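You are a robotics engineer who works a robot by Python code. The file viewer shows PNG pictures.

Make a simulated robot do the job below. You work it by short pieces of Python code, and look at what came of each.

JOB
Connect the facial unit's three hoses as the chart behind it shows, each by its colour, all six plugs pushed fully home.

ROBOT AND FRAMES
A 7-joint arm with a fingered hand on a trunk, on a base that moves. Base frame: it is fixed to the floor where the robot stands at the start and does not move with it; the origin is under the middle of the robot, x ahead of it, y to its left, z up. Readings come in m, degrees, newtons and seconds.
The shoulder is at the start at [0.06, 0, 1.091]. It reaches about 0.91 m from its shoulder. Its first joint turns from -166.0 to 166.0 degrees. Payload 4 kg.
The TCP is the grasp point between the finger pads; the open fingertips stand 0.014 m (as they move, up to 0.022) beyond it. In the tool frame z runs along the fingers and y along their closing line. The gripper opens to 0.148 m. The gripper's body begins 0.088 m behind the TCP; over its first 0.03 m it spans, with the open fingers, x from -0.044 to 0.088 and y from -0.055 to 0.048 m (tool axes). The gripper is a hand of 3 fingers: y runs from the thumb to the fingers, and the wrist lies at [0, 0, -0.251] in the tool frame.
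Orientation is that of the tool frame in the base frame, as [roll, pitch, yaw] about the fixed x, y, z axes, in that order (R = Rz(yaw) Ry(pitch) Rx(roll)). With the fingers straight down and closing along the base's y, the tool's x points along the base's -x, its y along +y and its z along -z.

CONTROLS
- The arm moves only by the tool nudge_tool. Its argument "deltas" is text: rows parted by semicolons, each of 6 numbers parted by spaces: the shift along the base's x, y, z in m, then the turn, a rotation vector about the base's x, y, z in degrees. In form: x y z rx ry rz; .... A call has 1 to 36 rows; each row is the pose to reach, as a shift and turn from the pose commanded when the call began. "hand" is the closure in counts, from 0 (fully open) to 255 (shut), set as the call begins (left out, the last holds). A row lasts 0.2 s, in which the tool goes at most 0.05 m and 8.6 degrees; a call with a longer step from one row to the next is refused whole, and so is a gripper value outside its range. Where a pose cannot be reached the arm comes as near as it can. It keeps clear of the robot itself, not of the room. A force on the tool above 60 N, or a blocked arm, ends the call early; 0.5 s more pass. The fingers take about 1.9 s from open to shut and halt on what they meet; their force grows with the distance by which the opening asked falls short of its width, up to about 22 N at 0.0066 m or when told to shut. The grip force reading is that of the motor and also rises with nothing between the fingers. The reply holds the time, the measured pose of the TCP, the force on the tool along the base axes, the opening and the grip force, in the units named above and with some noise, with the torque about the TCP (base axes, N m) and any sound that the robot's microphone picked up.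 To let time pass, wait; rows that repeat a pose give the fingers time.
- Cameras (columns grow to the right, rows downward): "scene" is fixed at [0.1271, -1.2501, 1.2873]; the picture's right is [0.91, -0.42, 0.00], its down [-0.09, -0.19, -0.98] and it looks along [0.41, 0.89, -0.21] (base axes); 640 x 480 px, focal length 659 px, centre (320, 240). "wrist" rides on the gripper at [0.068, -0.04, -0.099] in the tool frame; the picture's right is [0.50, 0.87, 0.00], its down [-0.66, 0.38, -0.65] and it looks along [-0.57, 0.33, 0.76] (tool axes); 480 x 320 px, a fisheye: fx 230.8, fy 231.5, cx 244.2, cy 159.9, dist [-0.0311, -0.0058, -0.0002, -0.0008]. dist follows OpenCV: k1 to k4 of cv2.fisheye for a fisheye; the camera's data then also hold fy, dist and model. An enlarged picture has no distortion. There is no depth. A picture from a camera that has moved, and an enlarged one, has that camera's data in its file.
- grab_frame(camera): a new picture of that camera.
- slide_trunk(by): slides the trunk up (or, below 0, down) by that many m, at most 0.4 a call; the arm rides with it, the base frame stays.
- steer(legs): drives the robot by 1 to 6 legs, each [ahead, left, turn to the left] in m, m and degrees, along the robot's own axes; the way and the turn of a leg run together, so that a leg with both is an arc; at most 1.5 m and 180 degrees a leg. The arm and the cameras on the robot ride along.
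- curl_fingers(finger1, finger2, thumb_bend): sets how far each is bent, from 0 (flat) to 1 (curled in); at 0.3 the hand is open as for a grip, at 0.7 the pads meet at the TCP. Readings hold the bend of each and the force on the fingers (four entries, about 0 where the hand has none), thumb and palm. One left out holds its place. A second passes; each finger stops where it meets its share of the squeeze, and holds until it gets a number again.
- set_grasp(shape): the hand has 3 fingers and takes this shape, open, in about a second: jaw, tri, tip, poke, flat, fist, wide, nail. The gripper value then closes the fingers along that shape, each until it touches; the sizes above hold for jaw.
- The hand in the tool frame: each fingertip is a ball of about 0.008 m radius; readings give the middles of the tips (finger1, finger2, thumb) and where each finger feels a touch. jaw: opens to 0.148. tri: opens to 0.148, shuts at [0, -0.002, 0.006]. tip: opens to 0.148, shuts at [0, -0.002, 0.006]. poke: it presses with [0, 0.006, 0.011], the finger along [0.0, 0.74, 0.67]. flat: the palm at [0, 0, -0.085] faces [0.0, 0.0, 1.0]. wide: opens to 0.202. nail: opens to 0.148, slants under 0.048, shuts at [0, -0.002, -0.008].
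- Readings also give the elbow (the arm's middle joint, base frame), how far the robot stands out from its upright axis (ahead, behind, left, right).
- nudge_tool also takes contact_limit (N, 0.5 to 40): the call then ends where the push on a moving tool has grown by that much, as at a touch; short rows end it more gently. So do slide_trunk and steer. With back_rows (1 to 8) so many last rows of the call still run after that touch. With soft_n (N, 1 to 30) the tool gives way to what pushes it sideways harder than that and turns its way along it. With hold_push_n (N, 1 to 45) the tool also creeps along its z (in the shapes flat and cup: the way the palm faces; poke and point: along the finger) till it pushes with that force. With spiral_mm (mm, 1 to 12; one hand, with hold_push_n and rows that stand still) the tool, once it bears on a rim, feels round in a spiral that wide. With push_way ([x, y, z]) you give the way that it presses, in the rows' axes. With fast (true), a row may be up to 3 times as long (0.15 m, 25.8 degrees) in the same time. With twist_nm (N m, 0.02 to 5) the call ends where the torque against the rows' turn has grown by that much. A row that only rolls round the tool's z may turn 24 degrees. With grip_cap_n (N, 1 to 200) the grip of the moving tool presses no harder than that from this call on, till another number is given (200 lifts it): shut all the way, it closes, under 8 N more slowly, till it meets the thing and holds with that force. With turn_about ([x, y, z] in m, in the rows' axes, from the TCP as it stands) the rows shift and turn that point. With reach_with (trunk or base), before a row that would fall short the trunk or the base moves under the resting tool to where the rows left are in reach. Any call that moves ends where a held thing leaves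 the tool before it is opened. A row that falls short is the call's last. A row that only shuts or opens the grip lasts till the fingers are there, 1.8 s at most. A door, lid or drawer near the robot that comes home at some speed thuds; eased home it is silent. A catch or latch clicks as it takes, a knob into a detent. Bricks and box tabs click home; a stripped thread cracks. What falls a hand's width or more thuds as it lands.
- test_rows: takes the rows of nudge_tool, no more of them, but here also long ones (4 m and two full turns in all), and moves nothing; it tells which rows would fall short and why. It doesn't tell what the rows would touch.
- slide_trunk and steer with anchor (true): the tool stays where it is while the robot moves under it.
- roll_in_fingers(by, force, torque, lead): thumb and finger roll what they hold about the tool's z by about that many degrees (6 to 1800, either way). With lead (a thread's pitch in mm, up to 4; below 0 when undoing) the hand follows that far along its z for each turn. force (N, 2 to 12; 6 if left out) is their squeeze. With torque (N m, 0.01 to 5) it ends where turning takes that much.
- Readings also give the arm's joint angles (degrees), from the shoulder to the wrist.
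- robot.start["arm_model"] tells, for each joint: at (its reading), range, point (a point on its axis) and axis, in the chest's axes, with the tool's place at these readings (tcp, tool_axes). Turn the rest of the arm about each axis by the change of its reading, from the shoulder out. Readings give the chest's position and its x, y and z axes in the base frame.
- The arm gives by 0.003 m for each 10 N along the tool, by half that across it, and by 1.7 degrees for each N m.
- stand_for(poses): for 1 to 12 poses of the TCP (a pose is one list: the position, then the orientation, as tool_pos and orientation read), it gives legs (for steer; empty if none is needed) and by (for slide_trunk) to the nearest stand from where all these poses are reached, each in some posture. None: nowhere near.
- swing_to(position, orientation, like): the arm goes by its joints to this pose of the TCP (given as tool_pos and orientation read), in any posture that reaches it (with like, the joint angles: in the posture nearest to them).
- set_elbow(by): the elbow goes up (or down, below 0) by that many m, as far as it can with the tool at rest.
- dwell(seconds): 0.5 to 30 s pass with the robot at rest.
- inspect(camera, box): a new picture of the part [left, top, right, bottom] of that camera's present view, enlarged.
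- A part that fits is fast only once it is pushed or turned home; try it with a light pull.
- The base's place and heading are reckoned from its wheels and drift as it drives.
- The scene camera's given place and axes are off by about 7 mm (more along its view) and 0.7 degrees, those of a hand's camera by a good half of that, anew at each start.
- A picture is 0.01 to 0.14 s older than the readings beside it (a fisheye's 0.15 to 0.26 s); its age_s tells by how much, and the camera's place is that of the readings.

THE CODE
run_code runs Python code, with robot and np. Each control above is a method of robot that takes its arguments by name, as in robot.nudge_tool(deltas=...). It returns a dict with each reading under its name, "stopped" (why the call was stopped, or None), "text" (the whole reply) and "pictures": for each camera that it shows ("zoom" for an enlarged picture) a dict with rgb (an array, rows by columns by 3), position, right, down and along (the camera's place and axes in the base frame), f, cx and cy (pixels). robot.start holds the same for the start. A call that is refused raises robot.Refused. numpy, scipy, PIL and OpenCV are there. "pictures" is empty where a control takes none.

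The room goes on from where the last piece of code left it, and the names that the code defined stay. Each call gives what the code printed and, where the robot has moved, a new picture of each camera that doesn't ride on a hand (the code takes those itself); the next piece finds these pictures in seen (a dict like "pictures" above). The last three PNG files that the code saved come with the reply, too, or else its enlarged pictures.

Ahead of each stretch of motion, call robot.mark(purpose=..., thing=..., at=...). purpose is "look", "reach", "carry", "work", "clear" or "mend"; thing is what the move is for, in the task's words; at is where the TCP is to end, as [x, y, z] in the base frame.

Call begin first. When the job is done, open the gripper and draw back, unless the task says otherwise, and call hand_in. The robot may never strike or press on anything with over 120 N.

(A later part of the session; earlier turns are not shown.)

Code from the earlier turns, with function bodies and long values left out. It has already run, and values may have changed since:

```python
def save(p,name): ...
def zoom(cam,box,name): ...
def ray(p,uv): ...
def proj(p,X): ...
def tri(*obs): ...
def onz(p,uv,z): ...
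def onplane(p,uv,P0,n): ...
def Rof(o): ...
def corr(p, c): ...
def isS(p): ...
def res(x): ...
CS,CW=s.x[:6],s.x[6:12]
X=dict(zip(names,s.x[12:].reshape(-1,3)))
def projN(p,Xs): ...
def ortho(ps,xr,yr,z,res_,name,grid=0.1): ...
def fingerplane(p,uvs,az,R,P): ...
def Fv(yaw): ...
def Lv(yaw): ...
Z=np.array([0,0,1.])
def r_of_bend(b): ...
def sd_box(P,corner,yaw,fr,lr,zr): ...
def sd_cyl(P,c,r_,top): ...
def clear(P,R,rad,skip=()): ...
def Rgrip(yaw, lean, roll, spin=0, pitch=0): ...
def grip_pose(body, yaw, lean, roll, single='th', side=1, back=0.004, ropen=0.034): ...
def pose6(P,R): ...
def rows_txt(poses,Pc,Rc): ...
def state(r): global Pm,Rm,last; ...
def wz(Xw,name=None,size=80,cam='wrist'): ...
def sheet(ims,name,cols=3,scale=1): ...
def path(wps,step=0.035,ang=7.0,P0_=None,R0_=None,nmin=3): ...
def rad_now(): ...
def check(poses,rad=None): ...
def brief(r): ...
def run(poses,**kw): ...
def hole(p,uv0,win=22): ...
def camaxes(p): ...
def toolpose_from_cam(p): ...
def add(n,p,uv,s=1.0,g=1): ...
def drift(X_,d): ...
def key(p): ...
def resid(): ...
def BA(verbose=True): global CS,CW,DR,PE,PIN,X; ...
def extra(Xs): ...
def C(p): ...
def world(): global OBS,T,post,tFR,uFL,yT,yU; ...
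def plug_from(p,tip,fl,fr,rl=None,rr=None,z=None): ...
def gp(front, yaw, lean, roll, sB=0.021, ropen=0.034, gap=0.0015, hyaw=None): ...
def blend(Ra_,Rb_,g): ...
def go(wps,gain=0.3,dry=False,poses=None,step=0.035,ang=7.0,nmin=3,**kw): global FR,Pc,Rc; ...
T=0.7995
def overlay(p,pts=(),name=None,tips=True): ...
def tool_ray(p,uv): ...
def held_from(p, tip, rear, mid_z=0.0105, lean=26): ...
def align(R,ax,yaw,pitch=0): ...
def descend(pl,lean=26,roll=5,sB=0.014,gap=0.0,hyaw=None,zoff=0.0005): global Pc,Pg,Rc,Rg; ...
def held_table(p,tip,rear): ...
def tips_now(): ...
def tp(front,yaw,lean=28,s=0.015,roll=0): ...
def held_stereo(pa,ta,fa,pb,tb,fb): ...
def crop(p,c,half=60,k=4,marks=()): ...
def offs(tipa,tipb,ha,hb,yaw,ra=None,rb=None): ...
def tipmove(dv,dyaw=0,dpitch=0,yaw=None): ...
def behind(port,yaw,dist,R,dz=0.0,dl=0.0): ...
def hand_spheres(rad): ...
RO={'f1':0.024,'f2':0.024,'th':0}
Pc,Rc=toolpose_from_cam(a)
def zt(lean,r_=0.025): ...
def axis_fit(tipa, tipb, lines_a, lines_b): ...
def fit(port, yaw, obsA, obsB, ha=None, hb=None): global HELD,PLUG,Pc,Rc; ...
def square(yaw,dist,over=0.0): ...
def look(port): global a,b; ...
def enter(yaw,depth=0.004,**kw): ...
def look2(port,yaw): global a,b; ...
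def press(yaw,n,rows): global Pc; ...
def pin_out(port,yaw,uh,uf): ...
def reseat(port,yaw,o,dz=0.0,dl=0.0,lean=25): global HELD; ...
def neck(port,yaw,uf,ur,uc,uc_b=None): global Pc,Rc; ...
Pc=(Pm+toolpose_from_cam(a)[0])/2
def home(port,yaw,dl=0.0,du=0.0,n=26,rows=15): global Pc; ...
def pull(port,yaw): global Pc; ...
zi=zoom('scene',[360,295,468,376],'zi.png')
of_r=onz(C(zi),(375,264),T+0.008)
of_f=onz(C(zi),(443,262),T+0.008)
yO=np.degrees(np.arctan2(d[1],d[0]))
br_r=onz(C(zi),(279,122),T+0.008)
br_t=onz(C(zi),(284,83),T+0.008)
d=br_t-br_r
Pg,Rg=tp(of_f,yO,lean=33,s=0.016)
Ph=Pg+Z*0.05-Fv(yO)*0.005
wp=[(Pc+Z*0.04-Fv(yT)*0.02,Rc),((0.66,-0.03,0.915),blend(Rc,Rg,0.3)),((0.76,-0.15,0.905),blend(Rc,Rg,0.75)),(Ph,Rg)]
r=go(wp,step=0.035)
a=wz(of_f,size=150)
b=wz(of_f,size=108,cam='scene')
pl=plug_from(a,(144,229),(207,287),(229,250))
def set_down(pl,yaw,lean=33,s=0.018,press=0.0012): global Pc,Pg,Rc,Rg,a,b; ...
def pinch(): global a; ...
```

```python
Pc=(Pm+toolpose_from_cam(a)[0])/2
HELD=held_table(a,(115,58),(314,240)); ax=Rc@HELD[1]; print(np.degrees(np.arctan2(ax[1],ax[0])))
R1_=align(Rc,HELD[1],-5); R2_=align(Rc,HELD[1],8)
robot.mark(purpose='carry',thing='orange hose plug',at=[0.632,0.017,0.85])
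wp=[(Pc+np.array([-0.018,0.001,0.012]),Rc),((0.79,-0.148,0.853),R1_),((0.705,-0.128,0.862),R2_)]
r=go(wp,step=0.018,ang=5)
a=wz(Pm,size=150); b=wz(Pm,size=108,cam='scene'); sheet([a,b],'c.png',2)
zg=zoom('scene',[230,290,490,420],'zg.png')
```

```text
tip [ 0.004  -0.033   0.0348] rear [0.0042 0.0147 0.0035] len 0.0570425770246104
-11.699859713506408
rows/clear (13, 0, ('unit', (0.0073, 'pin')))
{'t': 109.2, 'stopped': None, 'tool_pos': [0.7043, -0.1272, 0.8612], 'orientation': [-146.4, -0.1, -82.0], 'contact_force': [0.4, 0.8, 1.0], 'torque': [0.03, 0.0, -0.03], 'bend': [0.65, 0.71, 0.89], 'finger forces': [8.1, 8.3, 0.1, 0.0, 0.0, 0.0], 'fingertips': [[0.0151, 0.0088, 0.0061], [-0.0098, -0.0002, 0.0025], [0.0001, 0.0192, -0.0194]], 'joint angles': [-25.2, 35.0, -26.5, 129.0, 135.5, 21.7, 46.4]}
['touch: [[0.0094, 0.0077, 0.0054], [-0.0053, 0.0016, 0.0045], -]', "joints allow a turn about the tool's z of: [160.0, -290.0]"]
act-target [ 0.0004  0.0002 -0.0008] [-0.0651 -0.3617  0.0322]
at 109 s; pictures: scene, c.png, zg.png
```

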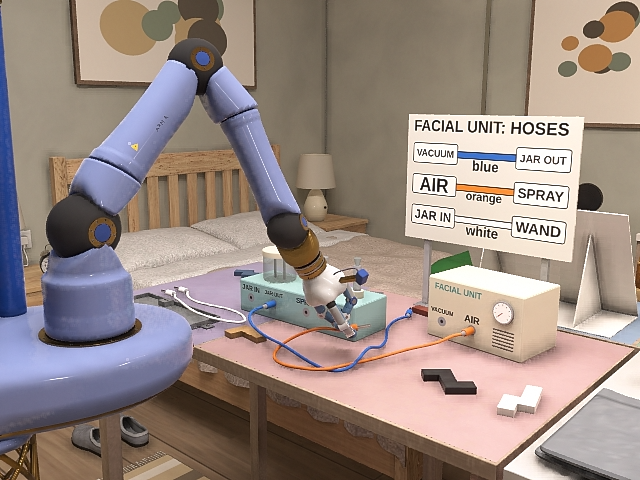

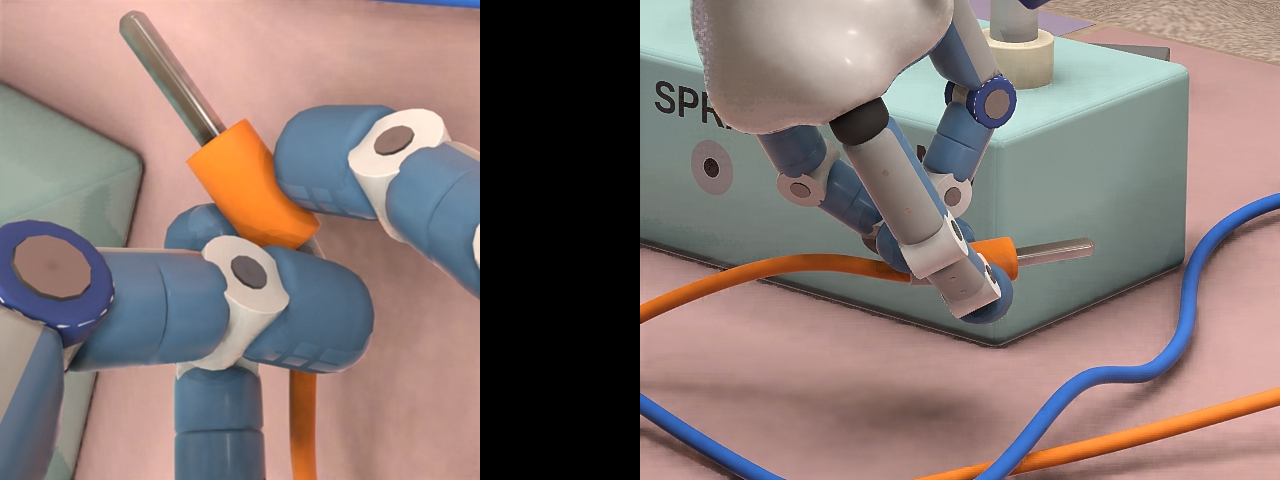

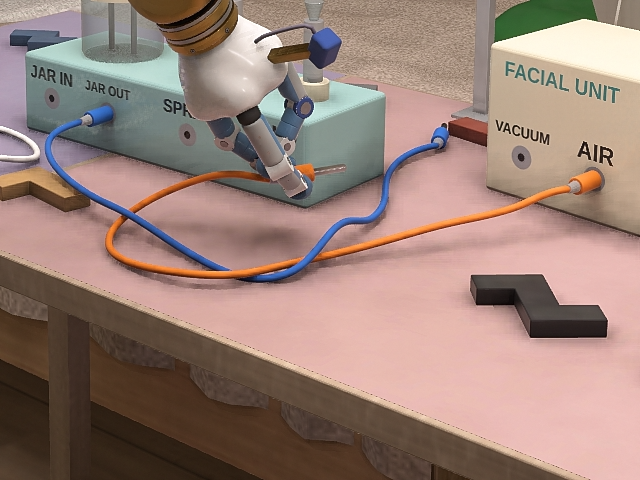

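```python
HELD=held_stereo(a,(132,13),(217,142),b,(454,243),(373,258))
R1_=align(Rc,HELD[1],12); R2_=align(Rc,HELD[1],yT)
Pi=X['SPRAY']-Fv(yT)*0.02-R2_@HELD[0]; print(Pi)
wp=[((0.675,-0.095,0.866),blend(Rc,R1_,0.7)),(Pi-Lv(yT)*0.055+Z*0.014,blend(R1_,R2_,0.5))]
r=go(wp,step=0.016,ang=4)
a=wz(Pm,size=150); b=wz(Pm,size=108,cam='scene'); sheet([a,b],'c.png',2)
zg=zoom('scene',[210,280,430,400],'zg.png')
```

```text
tip [ 0.7496 -0.1403  0.8583] [0.0001, 0.0001] other [ 0.7216 -0.1342  0.8549] [0.0003, 0.0003] len 0.0289 yaw -12.4 pitch 6.8
[0.629  0.0181 0.8467]
rows/clear (11, 10, ('teal', (0.0205, 'pin')))
{'t': 112.1, 'stopped': None, 'tool_pos': [0.6521, -0.0315, 0.8599], 'orientation': [-152.7, 2.1, -51.1], 'contact_force': [-0.6, -0.1, 0.7], 'torque': [-0.02, -0.02, 0.01], 'bend': [0.65, 0.71, 0.9], 'finger forces': [8.0, 8.0, 0.0, 0.1, 0.1, 0.1], 'fingertips': [[0.0151, 0.0088, 0.0061], [-0.0089, -0.0003, 0.003], [0.0001, 0.0192, -0.0194]], 'joint angles': [-17.7, 30.5, -11.1, 128.4, 95.5, 20.6, 59.0]}
['touch: [[0.0091, 0.0068, 0.0048], [-0.0042, 0.0022, 0.0043], -]', "joints allow a turn about the tool's z of: [110.0, -230.0]"]
act-target [ 0.0003  0.0004 -0.0003] [-0.0027 -0.1899  0.1117]
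at 112 s; pictures: scene, c.png, zg.png
```

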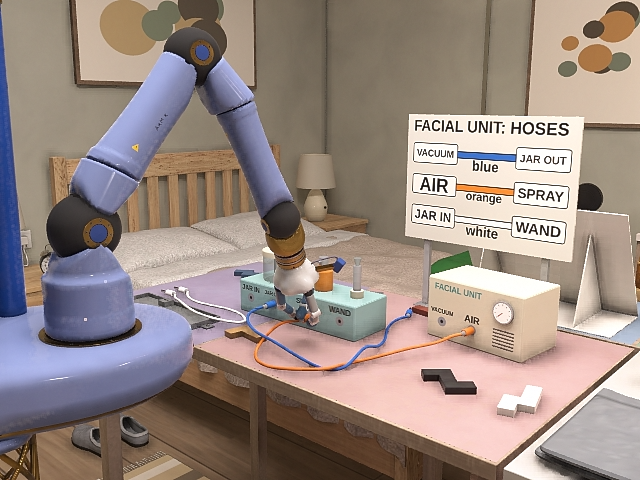

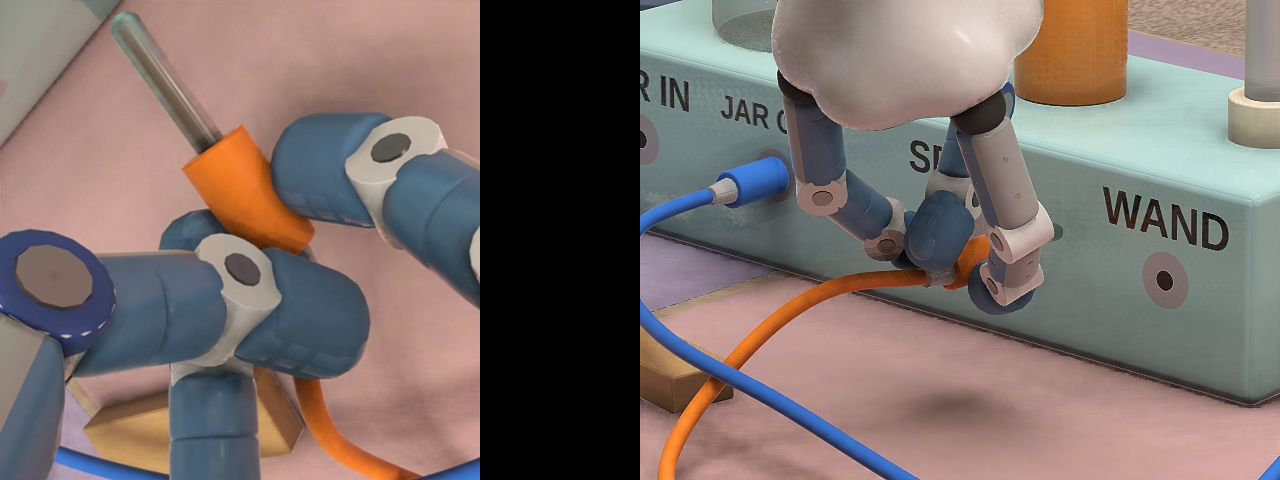

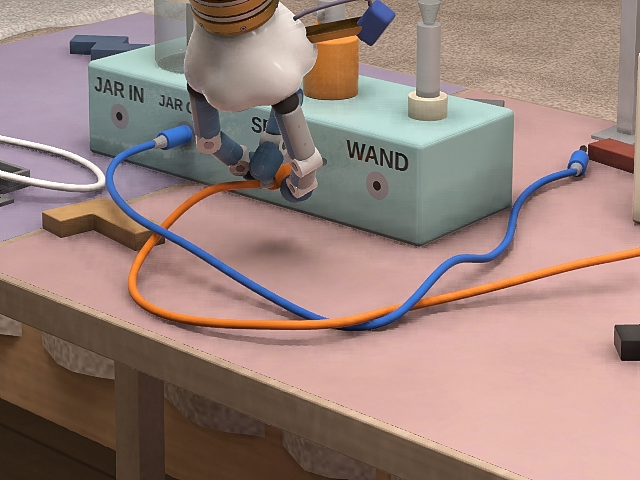

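```python
Pi=X['SPRAY']-Fv(yT)*0.015-R2_@HELD[0]
wp=[(Pi-Lv(yT)*0.035+Z*0.04+Fv(yT)*0.003,R2_),(Pi-Lv(yT)*0.004+Z*0.032+Fv(yT)*0.002,R2_),(Pi,R2_)]
r=go(wp,step=0.016,ang=4)
look('SPRAY'); sheet([a,b],'d.png',2)
```

```text
rows/clear (9, 3, ('teal', (0.0108, 'pin')))
{'t': 114.3, 'stopped': None, 'tool_pos': [0.6352, 0.0217, 0.8459], 'orientation': [-152.9, 2.2, -44.6], 'contact_force': [0.6, 0.2, -0.1], 'torque': [-0.01, 0.01, 0.01], 'bend': [0.65, 0.71, 0.91], 'finger forces': [8.1, 8.0, 0.1, 0.0, 0.0, 0.0], 'fingertips': [[0.0148, 0.0081, 0.0061], [-0.0095, 0.0009, 0.0033], [0.0001, 0.0192, -0.0194]], 'joint angles': [-21.4, 32.5, -7.1, 128.2, 101.5, 19.0, 52.7]}
['touch: [[0.0108, 0.0056, 0.0048], [-0.0039, 0.0023, 0.0042], -]', "joints allow a turn about the tool's z of: [190.0, -230.0]"]
act-target [ 0.0015  0.0016 -0.0004] [ 0.0049  0.0305 -0.1758]
pred a [[197.0, 187.0], [285.0, 318.0], [394.0, 481.0]] hole [139.  97.] b [[348.0, 232.0], [232.0, 273.0]] hole [379. 221.]
at 114 s; pictures: scene, c.png, d.png
```

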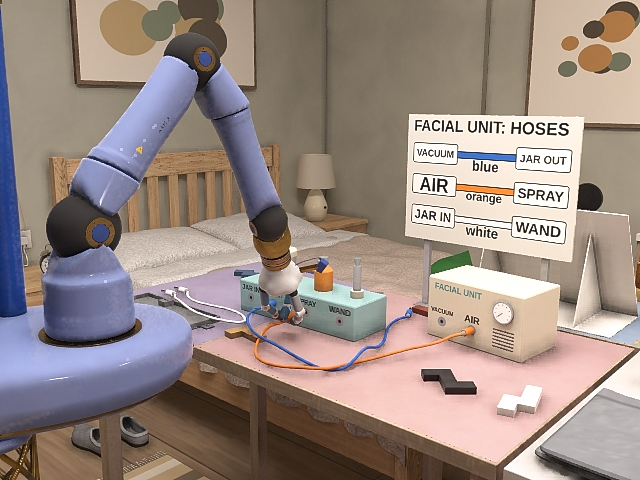

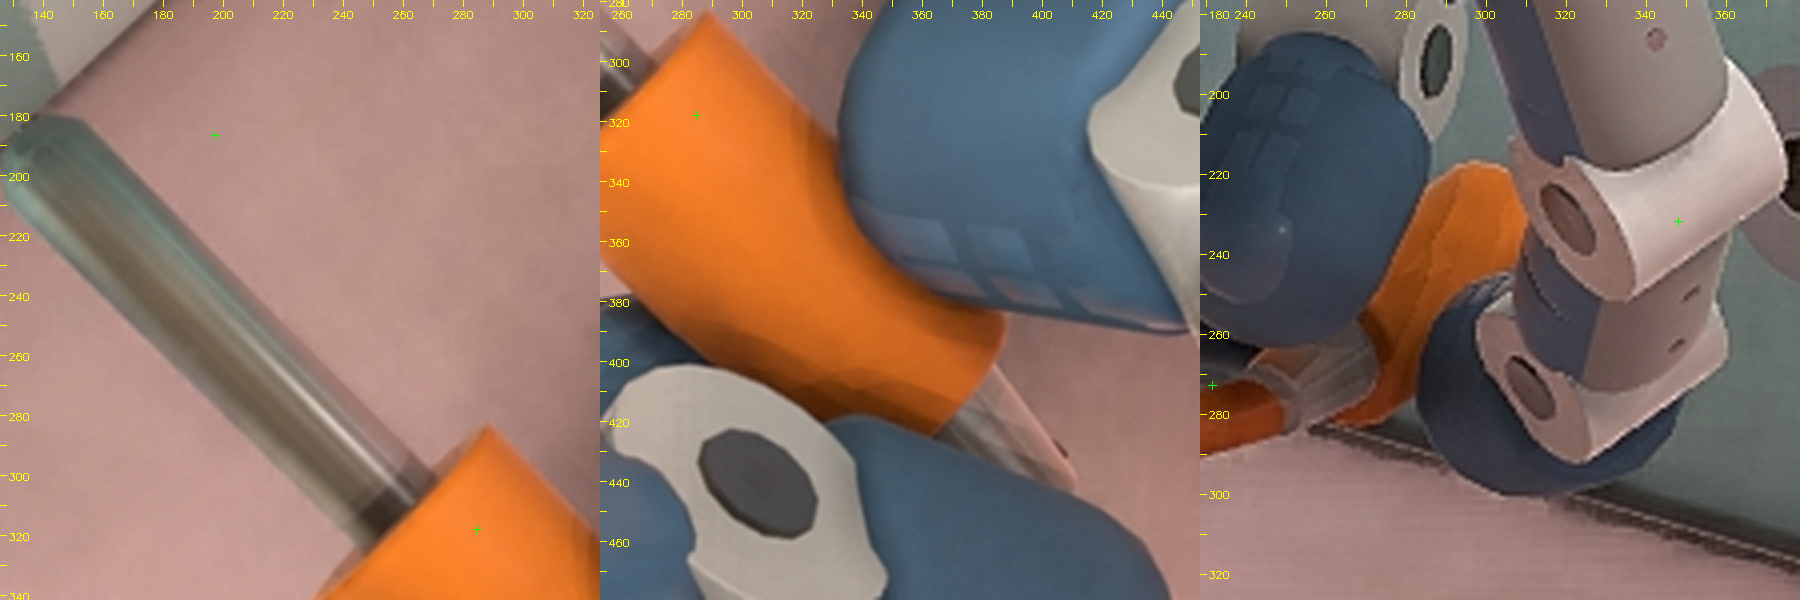

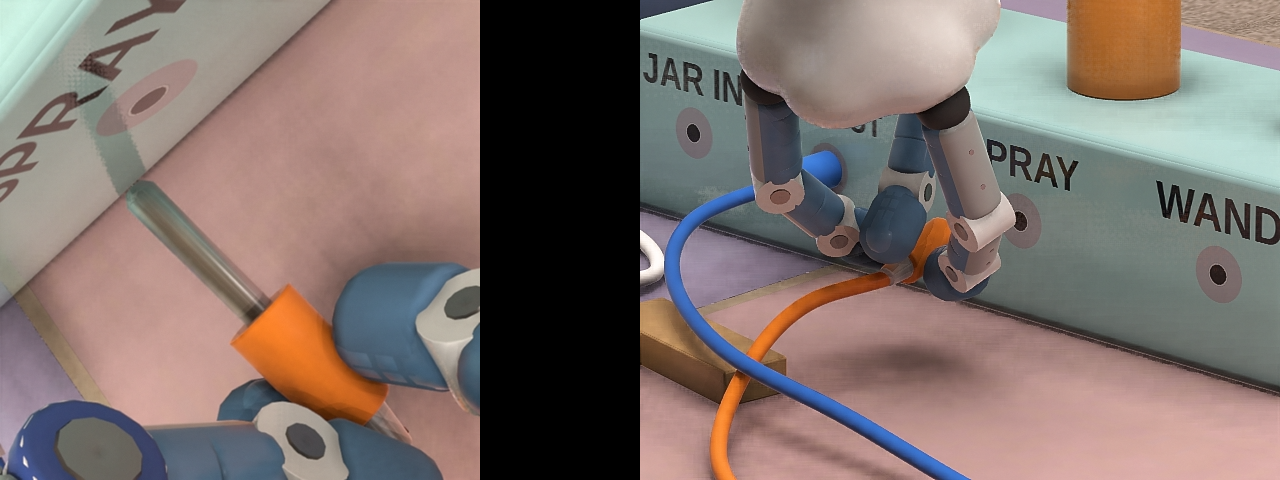

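```python
fit('SPRAY',yT,[(0,(144,198)),(0.027,(261,315)),(0.053,(366,411))],[(0.053,(268,268)),(0.063,(251,277))],(149,101),False)
H,tip,ax=PLUG; print('body front in scene',proj(C(b),tip-ax*0.03))
zg=zoom('scene',[210,300,320,380],'zg.png')
```

```text
yaw 35.0+-1.5 pitch 8.0+-2.2 | hole-tip fwd 0.0105 left -0.0072 up -0.0080 | rms 1.01 hole [0.6878 0.042  0.8375] sd [0.0007 0.0014 0.0021] pinch s 0.0162
body front in scene [304.9182 238.5086]
at 114 s; pictures: zg.png
```

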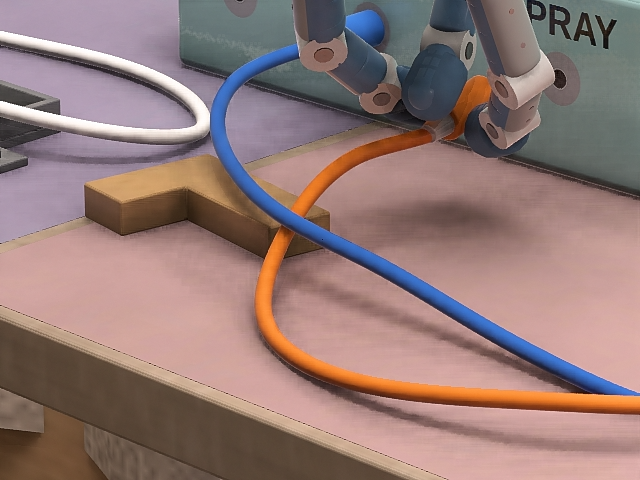

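```python
Pt,Rt=square(yT,0.008); print(np.degrees(np.arccos(-Rt[2,2])))
r=go([(Pt,Rt)],step=0.012,ang=6,gain=0.2)
def look(port):
    global a,b
    tipw=Pc+Rc@HELD[0]; ax=Rc@HELD[1]; mid=tipw-ax*0.02
    a=wz(mid,size=140); b=wz(mid,size=108,cam='scene'); qa=corr(a,CW); qb=C(b)
    ua=[proj(qa,tipw-ax*(0.003+s)) for s in (0,0.027,0.053)]; ub=[proj(qb,tipw-ax*(0.003+s)) for s in (0,0.027,0.063)]
    print('pred a',np.round(ua,0).tolist(),'hole',proj(qa,X[port]).round(),'b',np.round(ub,0).tolist(),'hole',proj(qb,X[port]).round())
    sheet([crop(a,ua[0]+[10,10],100,3,ua),crop(a,(ua[1]+ua[2])/2,100,3,ua),crop(b,(ub[0]+ub[2])/2+[15,0],100,3,ub)],'c.png',3)
look('SPRAY')
```

```text
19.66659422036343
rows/clear (5, 4, ('teal', (0.0085, 'pin')))
{'t': 115.8, 'stopped': None, 'tool_pos': [0.6374, 0.0218, 0.8451], 'orientation': [-160.6, 3.6, -54.6], 'contact_force': [-0.7, -0.4, -0.6], 'torque': [-0.01, -0.03, -0.01], 'bend': [0.65, 0.71, 0.91], 'finger forces': [8.3, 8.1, 0.0, 0.0, 0.0, 0.0], 'fingertips': [[0.0153, 0.0066, 0.0058], [-0.0095, 0.0009, 0.0033], [0.0001, 0.0192, -0.0194]], 'joint angles': [-30.4, 33.3, -13.9, 123.3, 70.4, 17.1, 97.9]}
['touch: [[0.0096, 0.0063, 0.005], [-0.0042, 0.0026, 0.0046], -]', "joints allow a turn about the tool's z of: [80.0, -360.0]"]
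act-target [-0.0008 -0.0017  0.0009] [-0.0743 -0.1715 -0.0545]
pred a [[188.0, 200.0], [292.0, 300.0], [387.0, 392.0]] hole [133. 160.] b [[350.0, 231.0], [301.0, 248.0], [234.0, 272.0]] hole [368. 221.]
at 118 s; pictures: scene, c.png
```

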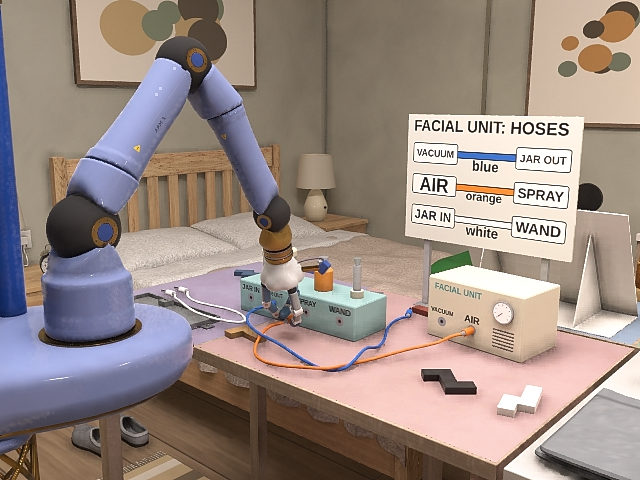

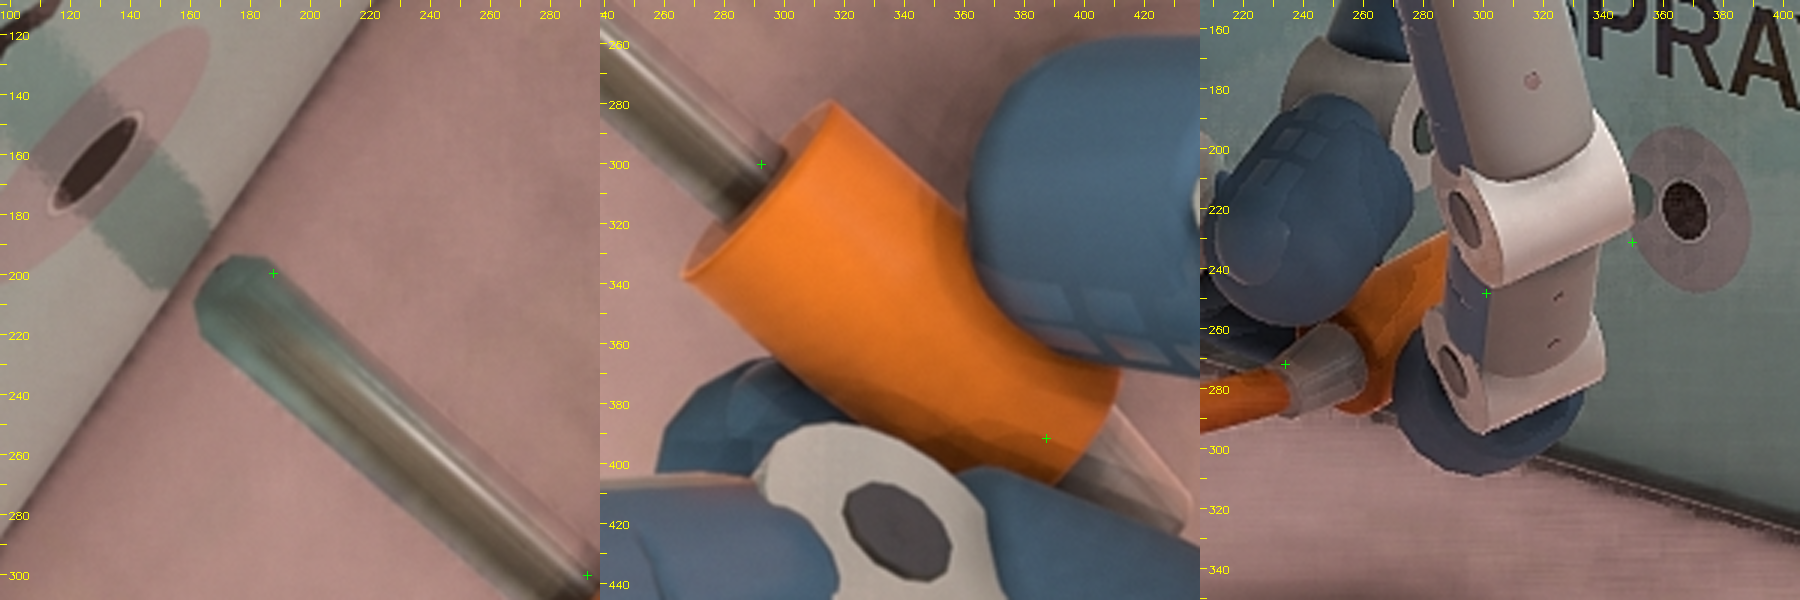

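```python
fit('SPRAY',yT,[(0,(178,210)),(0.027,(290,308)),(0.053,(388,394))],[(0,(347,219)),(0.053,(257,271)),(0.063,(239,281))],(128,162),(367,220))
```

```text
yaw 22.6+-0.6 pitch 9.7+-0.7 | hole-tip fwd 0.0100 left 0.0036 up -0.0058 | rms 1.15 hole [0.6877 0.0431 0.8386] sd [0.0004 0.0007 0.0006] pinch s 0.017
at 118 s; pictures: none, as the robot has not moved
```

```python
robot.mark(purpose='work',thing='orange hose plug into SPRAY',at=list(Pc+Fv(yT)*0.04))
def enter(yaw,depth=0.003):
    H,tip,ax=PLUG; d=H-tip; f=d@Fv(yaw); lat=d-Fv(yaw)*f; P=Pc.copy()
    ss=[max(0.0,f-0.005),max(0.0,f-0.003),f,f+depth]
    return go(None,poses=[(P+lat+Fv(yaw)*s,Rc) for s in ss],gain=0.2)
r=enter(yT)
look('SPRAY')
```

```text
rows/clear (4, 3, ('teal', (-0.003, 'pin')))
{'t': 119.9, 'stopped': None, 'tool_pos': [0.6467, 0.0311, 0.8384], 'orientation': [-160.6, 3.6, -54.6], 'contact_force': [-0.4, -0.3, 0.4], 'torque': [-0.02, -0.01, 0.0], 'bend': [0.65, 0.71, 0.91], 'finger forces': [8.3, 8.2, 0.0, 0.0, 0.0, 0.0], 'fingertips': [[0.0153, 0.0066, 0.0058], [-0.0095, 0.0009, 0.0033], [0.0001, 0.0192, -0.0194]], 'joint angles': [-31.3, 35.6, -14.2, 120.6, 69.7, 17.5, 99.7]}
['touch: [[0.0102, 0.006, 0.0052], [-0.0043, 0.0022, 0.0044], -]', "joints allow a turn about the tool's z of: [80.0, -360.0]"]
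act-target [-0.001  -0.0005 -0.    ] [ 0.0225  0.0901 -0.0854]
pred a [[184.0, 202.0], [298.0, 300.0], [394.0, 383.0]] hole [181. 202.] b [[349.0, 222.0], [299.0, 250.0], [231.0, 288.0]] hole [350. 221.]
at 120 s; pictures: scene, c.png
```

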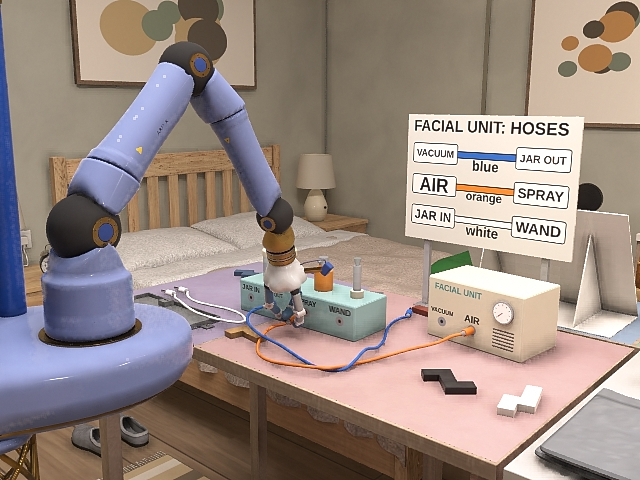

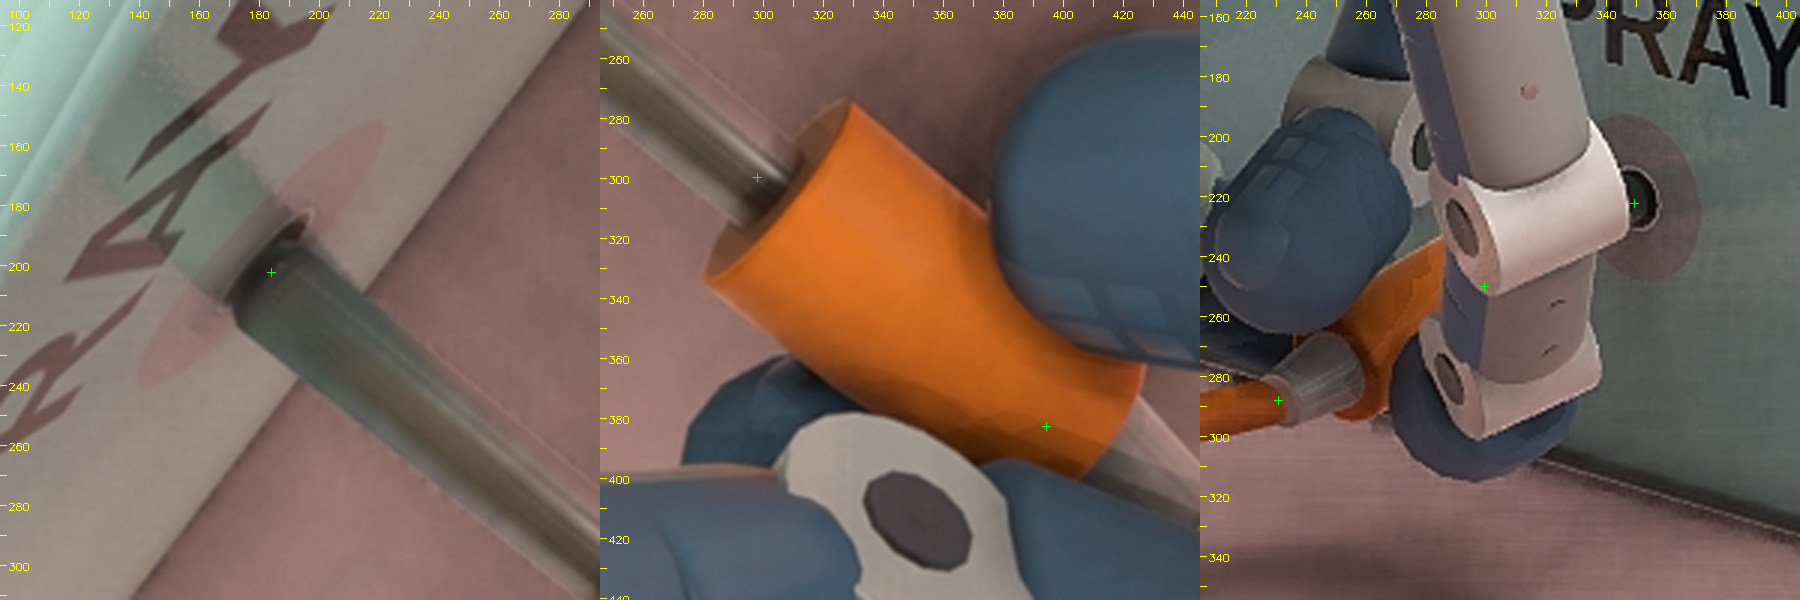

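```python
def slide_in(port,yaw,total=0.0145):
    H,tip,ax=PLUG; pinch_=0.047; off=ax*pinch_; dl=off@Lv(yaw); du=off[2]; P=Pc.copy(); print('shift',dl,du)
    r=go(None,poses=[(P+Fv(yaw)*f+(Lv(yaw)*dl+Z*du)*k,Rc) for f,k in [(0.003,0.05),(0.0055,0.4),(0.008,0.8),(0.0115,1),(total,1)]],gain=0.0)
    look2(port,yaw); return r
r=slide_in('SPRAY',yT)
```

```text
shift -0.0023376992161148217 0.007952237162504119
rows/clear (5, 4, ('teal', (-0.0173, 'pin')))
{'t': 121.3, 'stopped': None, 'tool_pos': [0.6574, 0.0331, 0.8471], 'orientation': [-160.6, 3.7, -54.6], 'contact_force': [-3.5, -1.3, -1.9], 'torque': [0.0, 0.03, 0.0], 'bend': [0.65, 0.7, 0.88], 'finger forces': [8.1, 8.6, 0.1, 0.0, 0.0, 0.0], 'fingertips': [[0.0152, 0.0102, 0.0058], [-0.011, 0.0024, 0.0032], [0.0001, 0.0192, -0.0194]], 'joint angles': [-34.0, 36.0, -17.9, 117.8, 65.0, 20.6, 105.4]}
['touch: [[0.0098, 0.0094, 0.0061], [-0.0042, 0.0045, 0.0031], -]', "joints allow a turn about the tool's z of: [70.0, -360.0]"]
act-target [-0.0034 -0.0022  0.0011] [ 0.0481  0.1702 -0.0113]
at 121 s; pictures: scene, c.png
```

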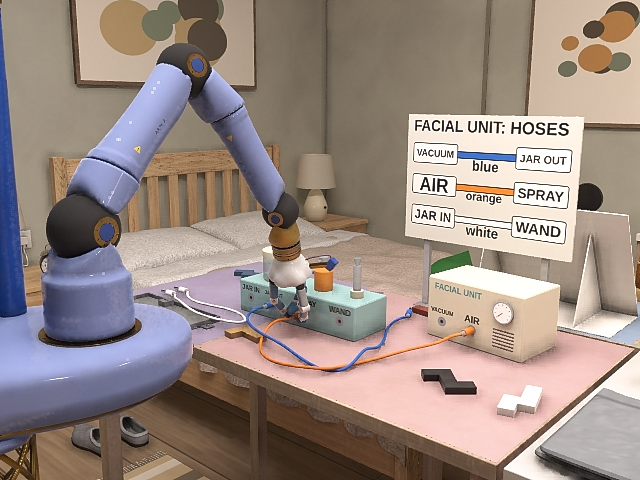

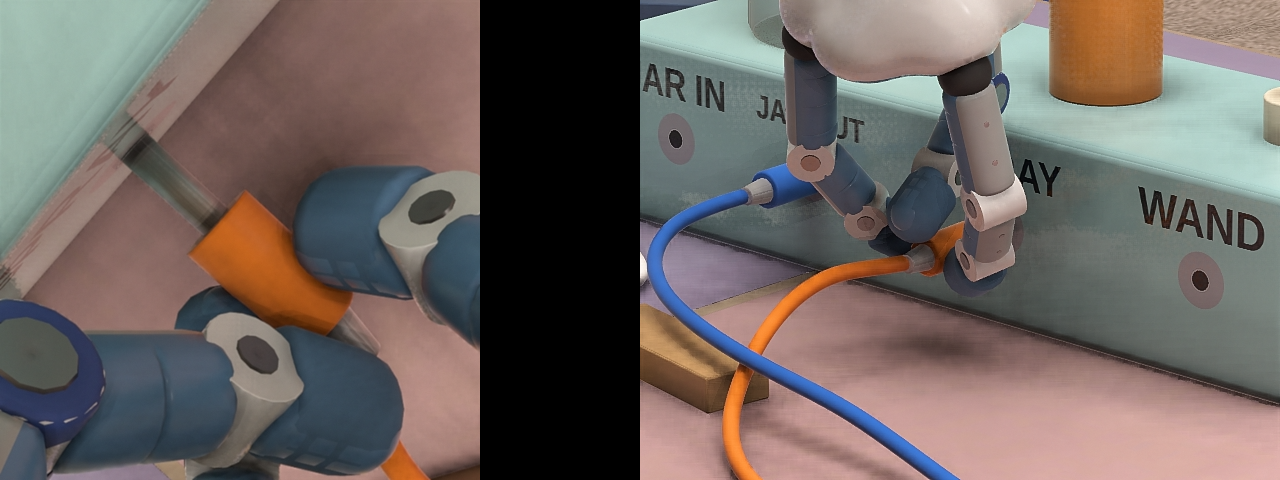

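```python
r=go(None,poses=[(Pc+Fv(yT)*f-Z*u,Rc) for f,u in [(0.0025,0.0007),(0.0048,0.0012)]],gain=0.0)
look2('SPRAY',yT)
```

```text
rows/clear (2, 1, ('teal', (-0.0221, 'pin')))
{'t': 122.1, 'stopped': None, 'tool_pos': [0.663, 0.0369, 0.8454], 'orientation': [-160.7, 3.6, -54.6], 'contact_force': [-4.9, -2.7, 0.7], 'torque': [-0.05, 0.07, -0.02], 'bend': [0.64, 0.7, 0.88], 'finger forces': [8.5, 8.5, 0.0, 0.0, 0.0, 0.0], 'fingertips': [[0.0145, 0.0107, 0.0062], [-0.0098, 0.0038, 0.0043], [0.0001, 0.0192, -0.0194]], 'joint angles': [-34.5, 36.7, -18.3, 116.9, 64.5, 20.9, 106.4]}
['touch: [[0.0101, 0.0098, 0.0065], [-0.0043, 0.0052, 0.0042], -]', "joints allow a turn about the tool's z of: [70.0, -360.0]"]
act-target [-0.0029 -0.0003  0.0009] [-0.0268  0.1879 -0.0344]
at 122 s; pictures: scene, c.png
```

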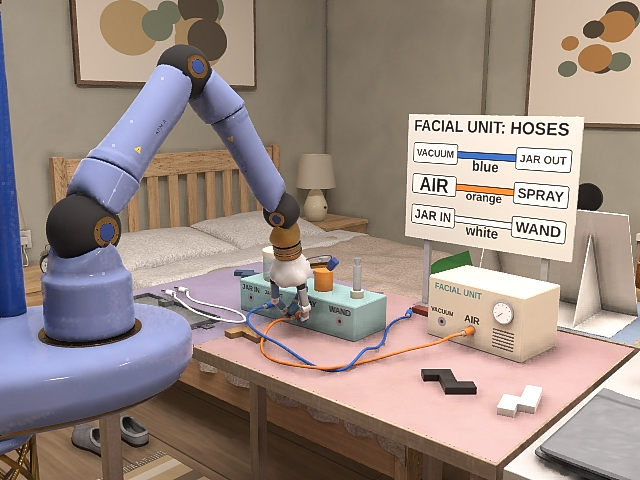

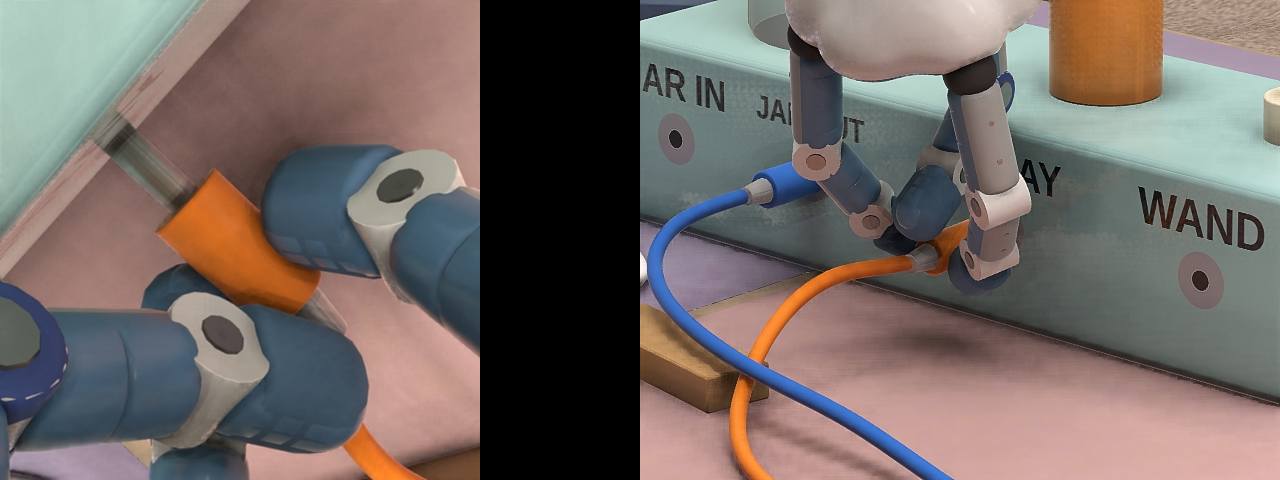

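```python
o=pin_out('SPRAY',yT,(114,140),(186,204))
robot.mark(purpose='work',thing='orange hose plug into SPRAY',at=list(X['SPRAY']-Fv(yT)*0.03+Z*0.008))
r=reseat('SPRAY',yT,o-0.002,dz=-0.004)
```

```text
pin out 0.0160
[-0.0232 -0.0041 -0.002 ]
rows/clear (4, 0, ('teal', (0.0092, 'th_1')))
{'t': 124.6, 'stopped': None, 'tool_pos': [0.646, 0.0243, 0.8425], 'orientation': [-155.4, 0.1, -64.3], 'contact_force': [-0.4, -0.6, -0.5], 'torque': [0.02, -0.03, 0.02], 'bend': [0.62, 0.62, 0.89], 'finger forces': [0.0, 0.0, 0.0, 0.0, 0.0, 0.1], 'fingertips': [[0.0191, 0.0109, 0.0054], [-0.0195, 0.0115, 0.0061], [0.0002, 0.0197, -0.019]], 'joint angles': [-35.0, 33.5, -14.7, 126.9, 116.1, 9.8, 64.0]}
["joints allow a turn about the tool's z of: [160.0, -290.0]"]
act-target [-0.0009 -0.0001 -0.0008] [-0.0528  0.4549  0.1503]
at 125 s; pictures: scene, c.png
```

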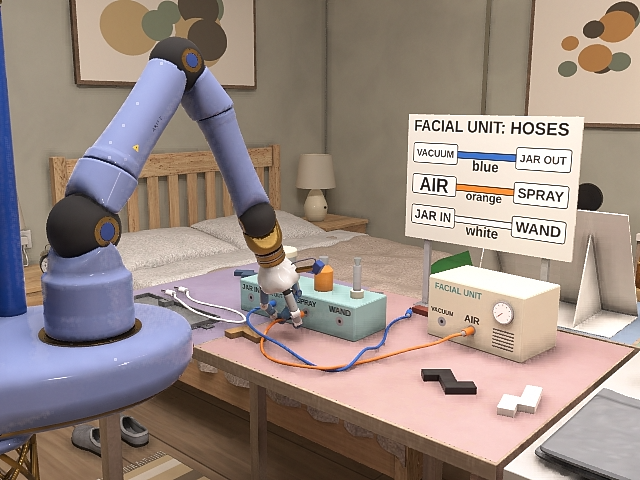

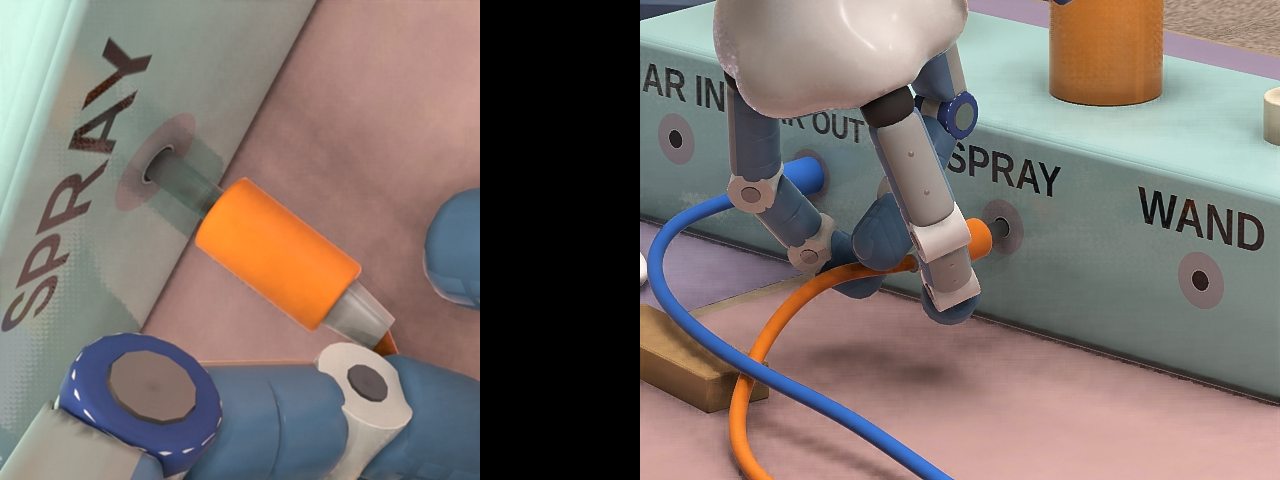

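```python
o=neck('SPRAY',yT,(219,210),(337,297),(383,334),(274,262))
```

```text
cone end rel. port [-0.0516 -0.0031 -0.0005] [0.0004, 0.0004]
[-0.0153 -0.0029 -0.0002] [ 0.0011 -0.0271  0.0172]
[-0.0411 -0.0037 -0.0004] [ 0.002  -0.0036  0.0067]
[-0.0514 -0.0036 -0.0005] [0.0018 0.0058 0.0025]
at 125 s; pictures: none, as the robot has not moved
```

```python
Pc=(Pm+toolpose_from_cam(a)[0])/2
print((onz(corr(a,CW),hole(a,(155,163),14)[0],X['SPRAY'][2])-X['SPRAY'])@np.array([Fv(yT),Lv(yT),Z]).T)
r=home('SPRAY',yT,dl=0.0005,du=0.0025,rows=14)
```

```text
[-0.0013 -0.0028  0.    ]
{'t': 125.9, 'stopped': None, 'tool_pos': [0.6441, 0.0229, 0.8426], 'orientation': [-155.3, 0.4, -64.4], 'contact_force': [-4.5, -1.3, -2.0], 'torque': [0.01, -0.01, -0.06], 'bend': [0.7, 0.69, 0.93], 'finger forces': [4.0, 0.1, 0.0, 0.0, 0.0, 0.1], 'fingertips': [[0.0101, 0.004, 0.003], [-0.0108, 0.0049, 0.0041], [0.0, 0.0186, -0.0192]], 'joint angles': [-36.0, 33.7, -15.9, 127.3, 117.3, 10.9, 63.2]}
['mean force: [-2.56, -0.67, -0.94]', 'touch: [[0.0035, 0.0026, 0.0027], -, -]']
rows/clear (14, 0, ('teal', (0.0283, 'th_1')))
{'t': 129.2, 'stopped': None, 'tool_pos': [0.6664, 0.0343, 0.845], 'orientation': [-155.7, 0.4, -64.3], 'contact_force': [-16.6, -6.0, -0.4], 'torque': [-0.01, 0.08, 0.01], 'bend': [0.69, 0.68, 0.89], 'finger forces': [10.2, 9.8, 0.0, 0.0, 0.0, 0.0], 'fingertips': [[0.0086, 0.0098, 0.0028], [-0.01, 0.0095, 0.0057], [0.0002, 0.0199, -0.0192]], 'joint angles': [-23.5, 34.6, -1.4, 121.8, 105.3, 2.6, 71.9]}
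['mean force: [-13.81, -5.48, -0.59]', 'touch: [[0.0041, 0.006, 0.0036], [-0.0056, 0.0069, 0.0042], -]', "joints allow a turn about the tool's z of: [160.0, -260.0]", 'heard: snap']
act-target [0.0209 0.0102 0.0003] [0.0816 0.6428 0.1118]
went [0.0233 0.0007 0.0028]
at 129 s; pictures: scene, c.png
```

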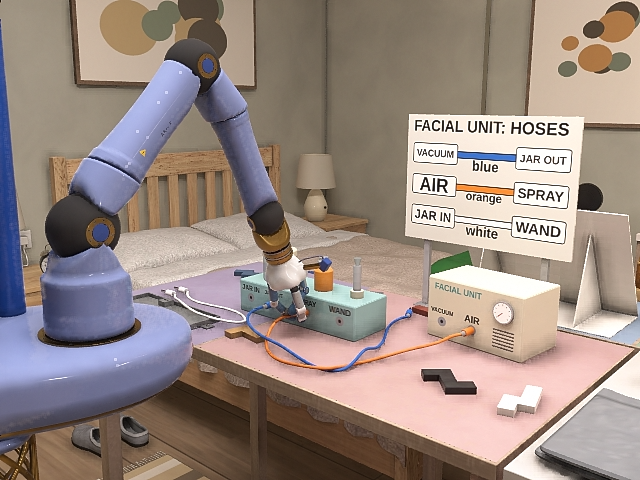

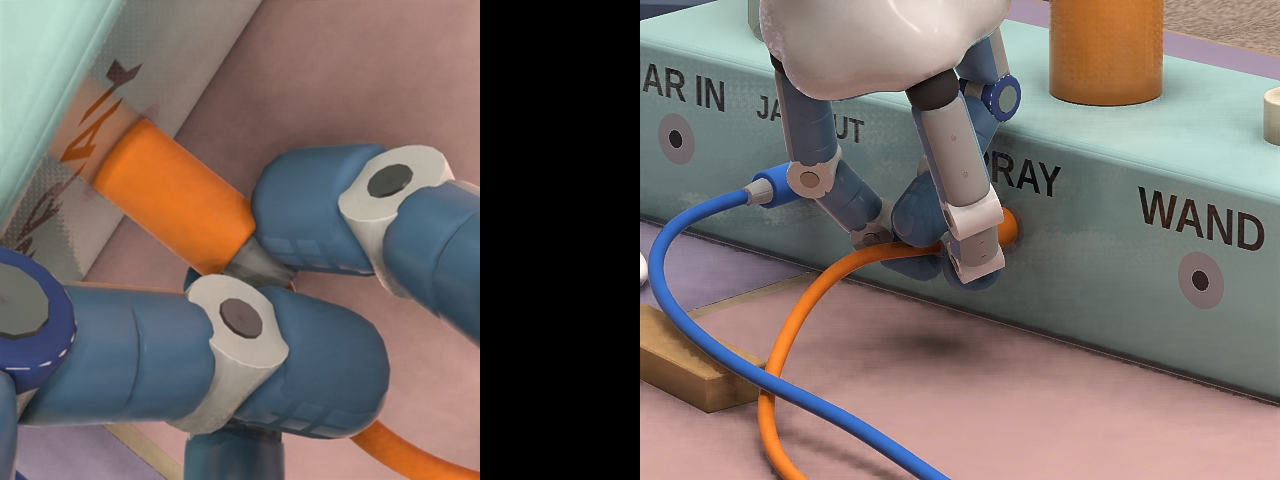

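```python
pull('SPRAY',yT)
zi=zoom('scene',[350,290,458,371],'zi.png')
```

```text
rows/clear (4, 0, ('teal', (0.0142, 'th_1')))
{'t': 130.4, 'stopped': None, 'tool_pos': [0.6618, 0.0309, 0.8447], 'orientation': [-155.3, 0.4, -64.3], 'contact_force': [0.7, 0.3, -7.3], 'torque': [0.01, 0.01, -0.02], 'bend': [0.7, 0.69, 0.92], 'finger forces': [5.9, 5.8, 0.0, 0.2, 0.0, 0.1], 'fingertips': [[0.0087, 0.005, 0.0035], [-0.0108, 0.0048, 0.0037], [0.0002, 0.0199, -0.0192]], 'joint angles': [-30.4, 34.2, -9.4, 123.7, 110.9, 7.0, 68.3]}
['touch: [[0.0038, 0.0033, 0.003], [-0.0042, 0.0032, 0.0035], -]', "joints allow a turn about the tool's z of: [160.0, -270.0]"]
act-target [ 0.0078  0.0037 -0.0009] [ 0.2061 -0.3315  0.0166]
pull 0.7609607683045327
at 130 s; pictures: scene, c.png, zi.png
```

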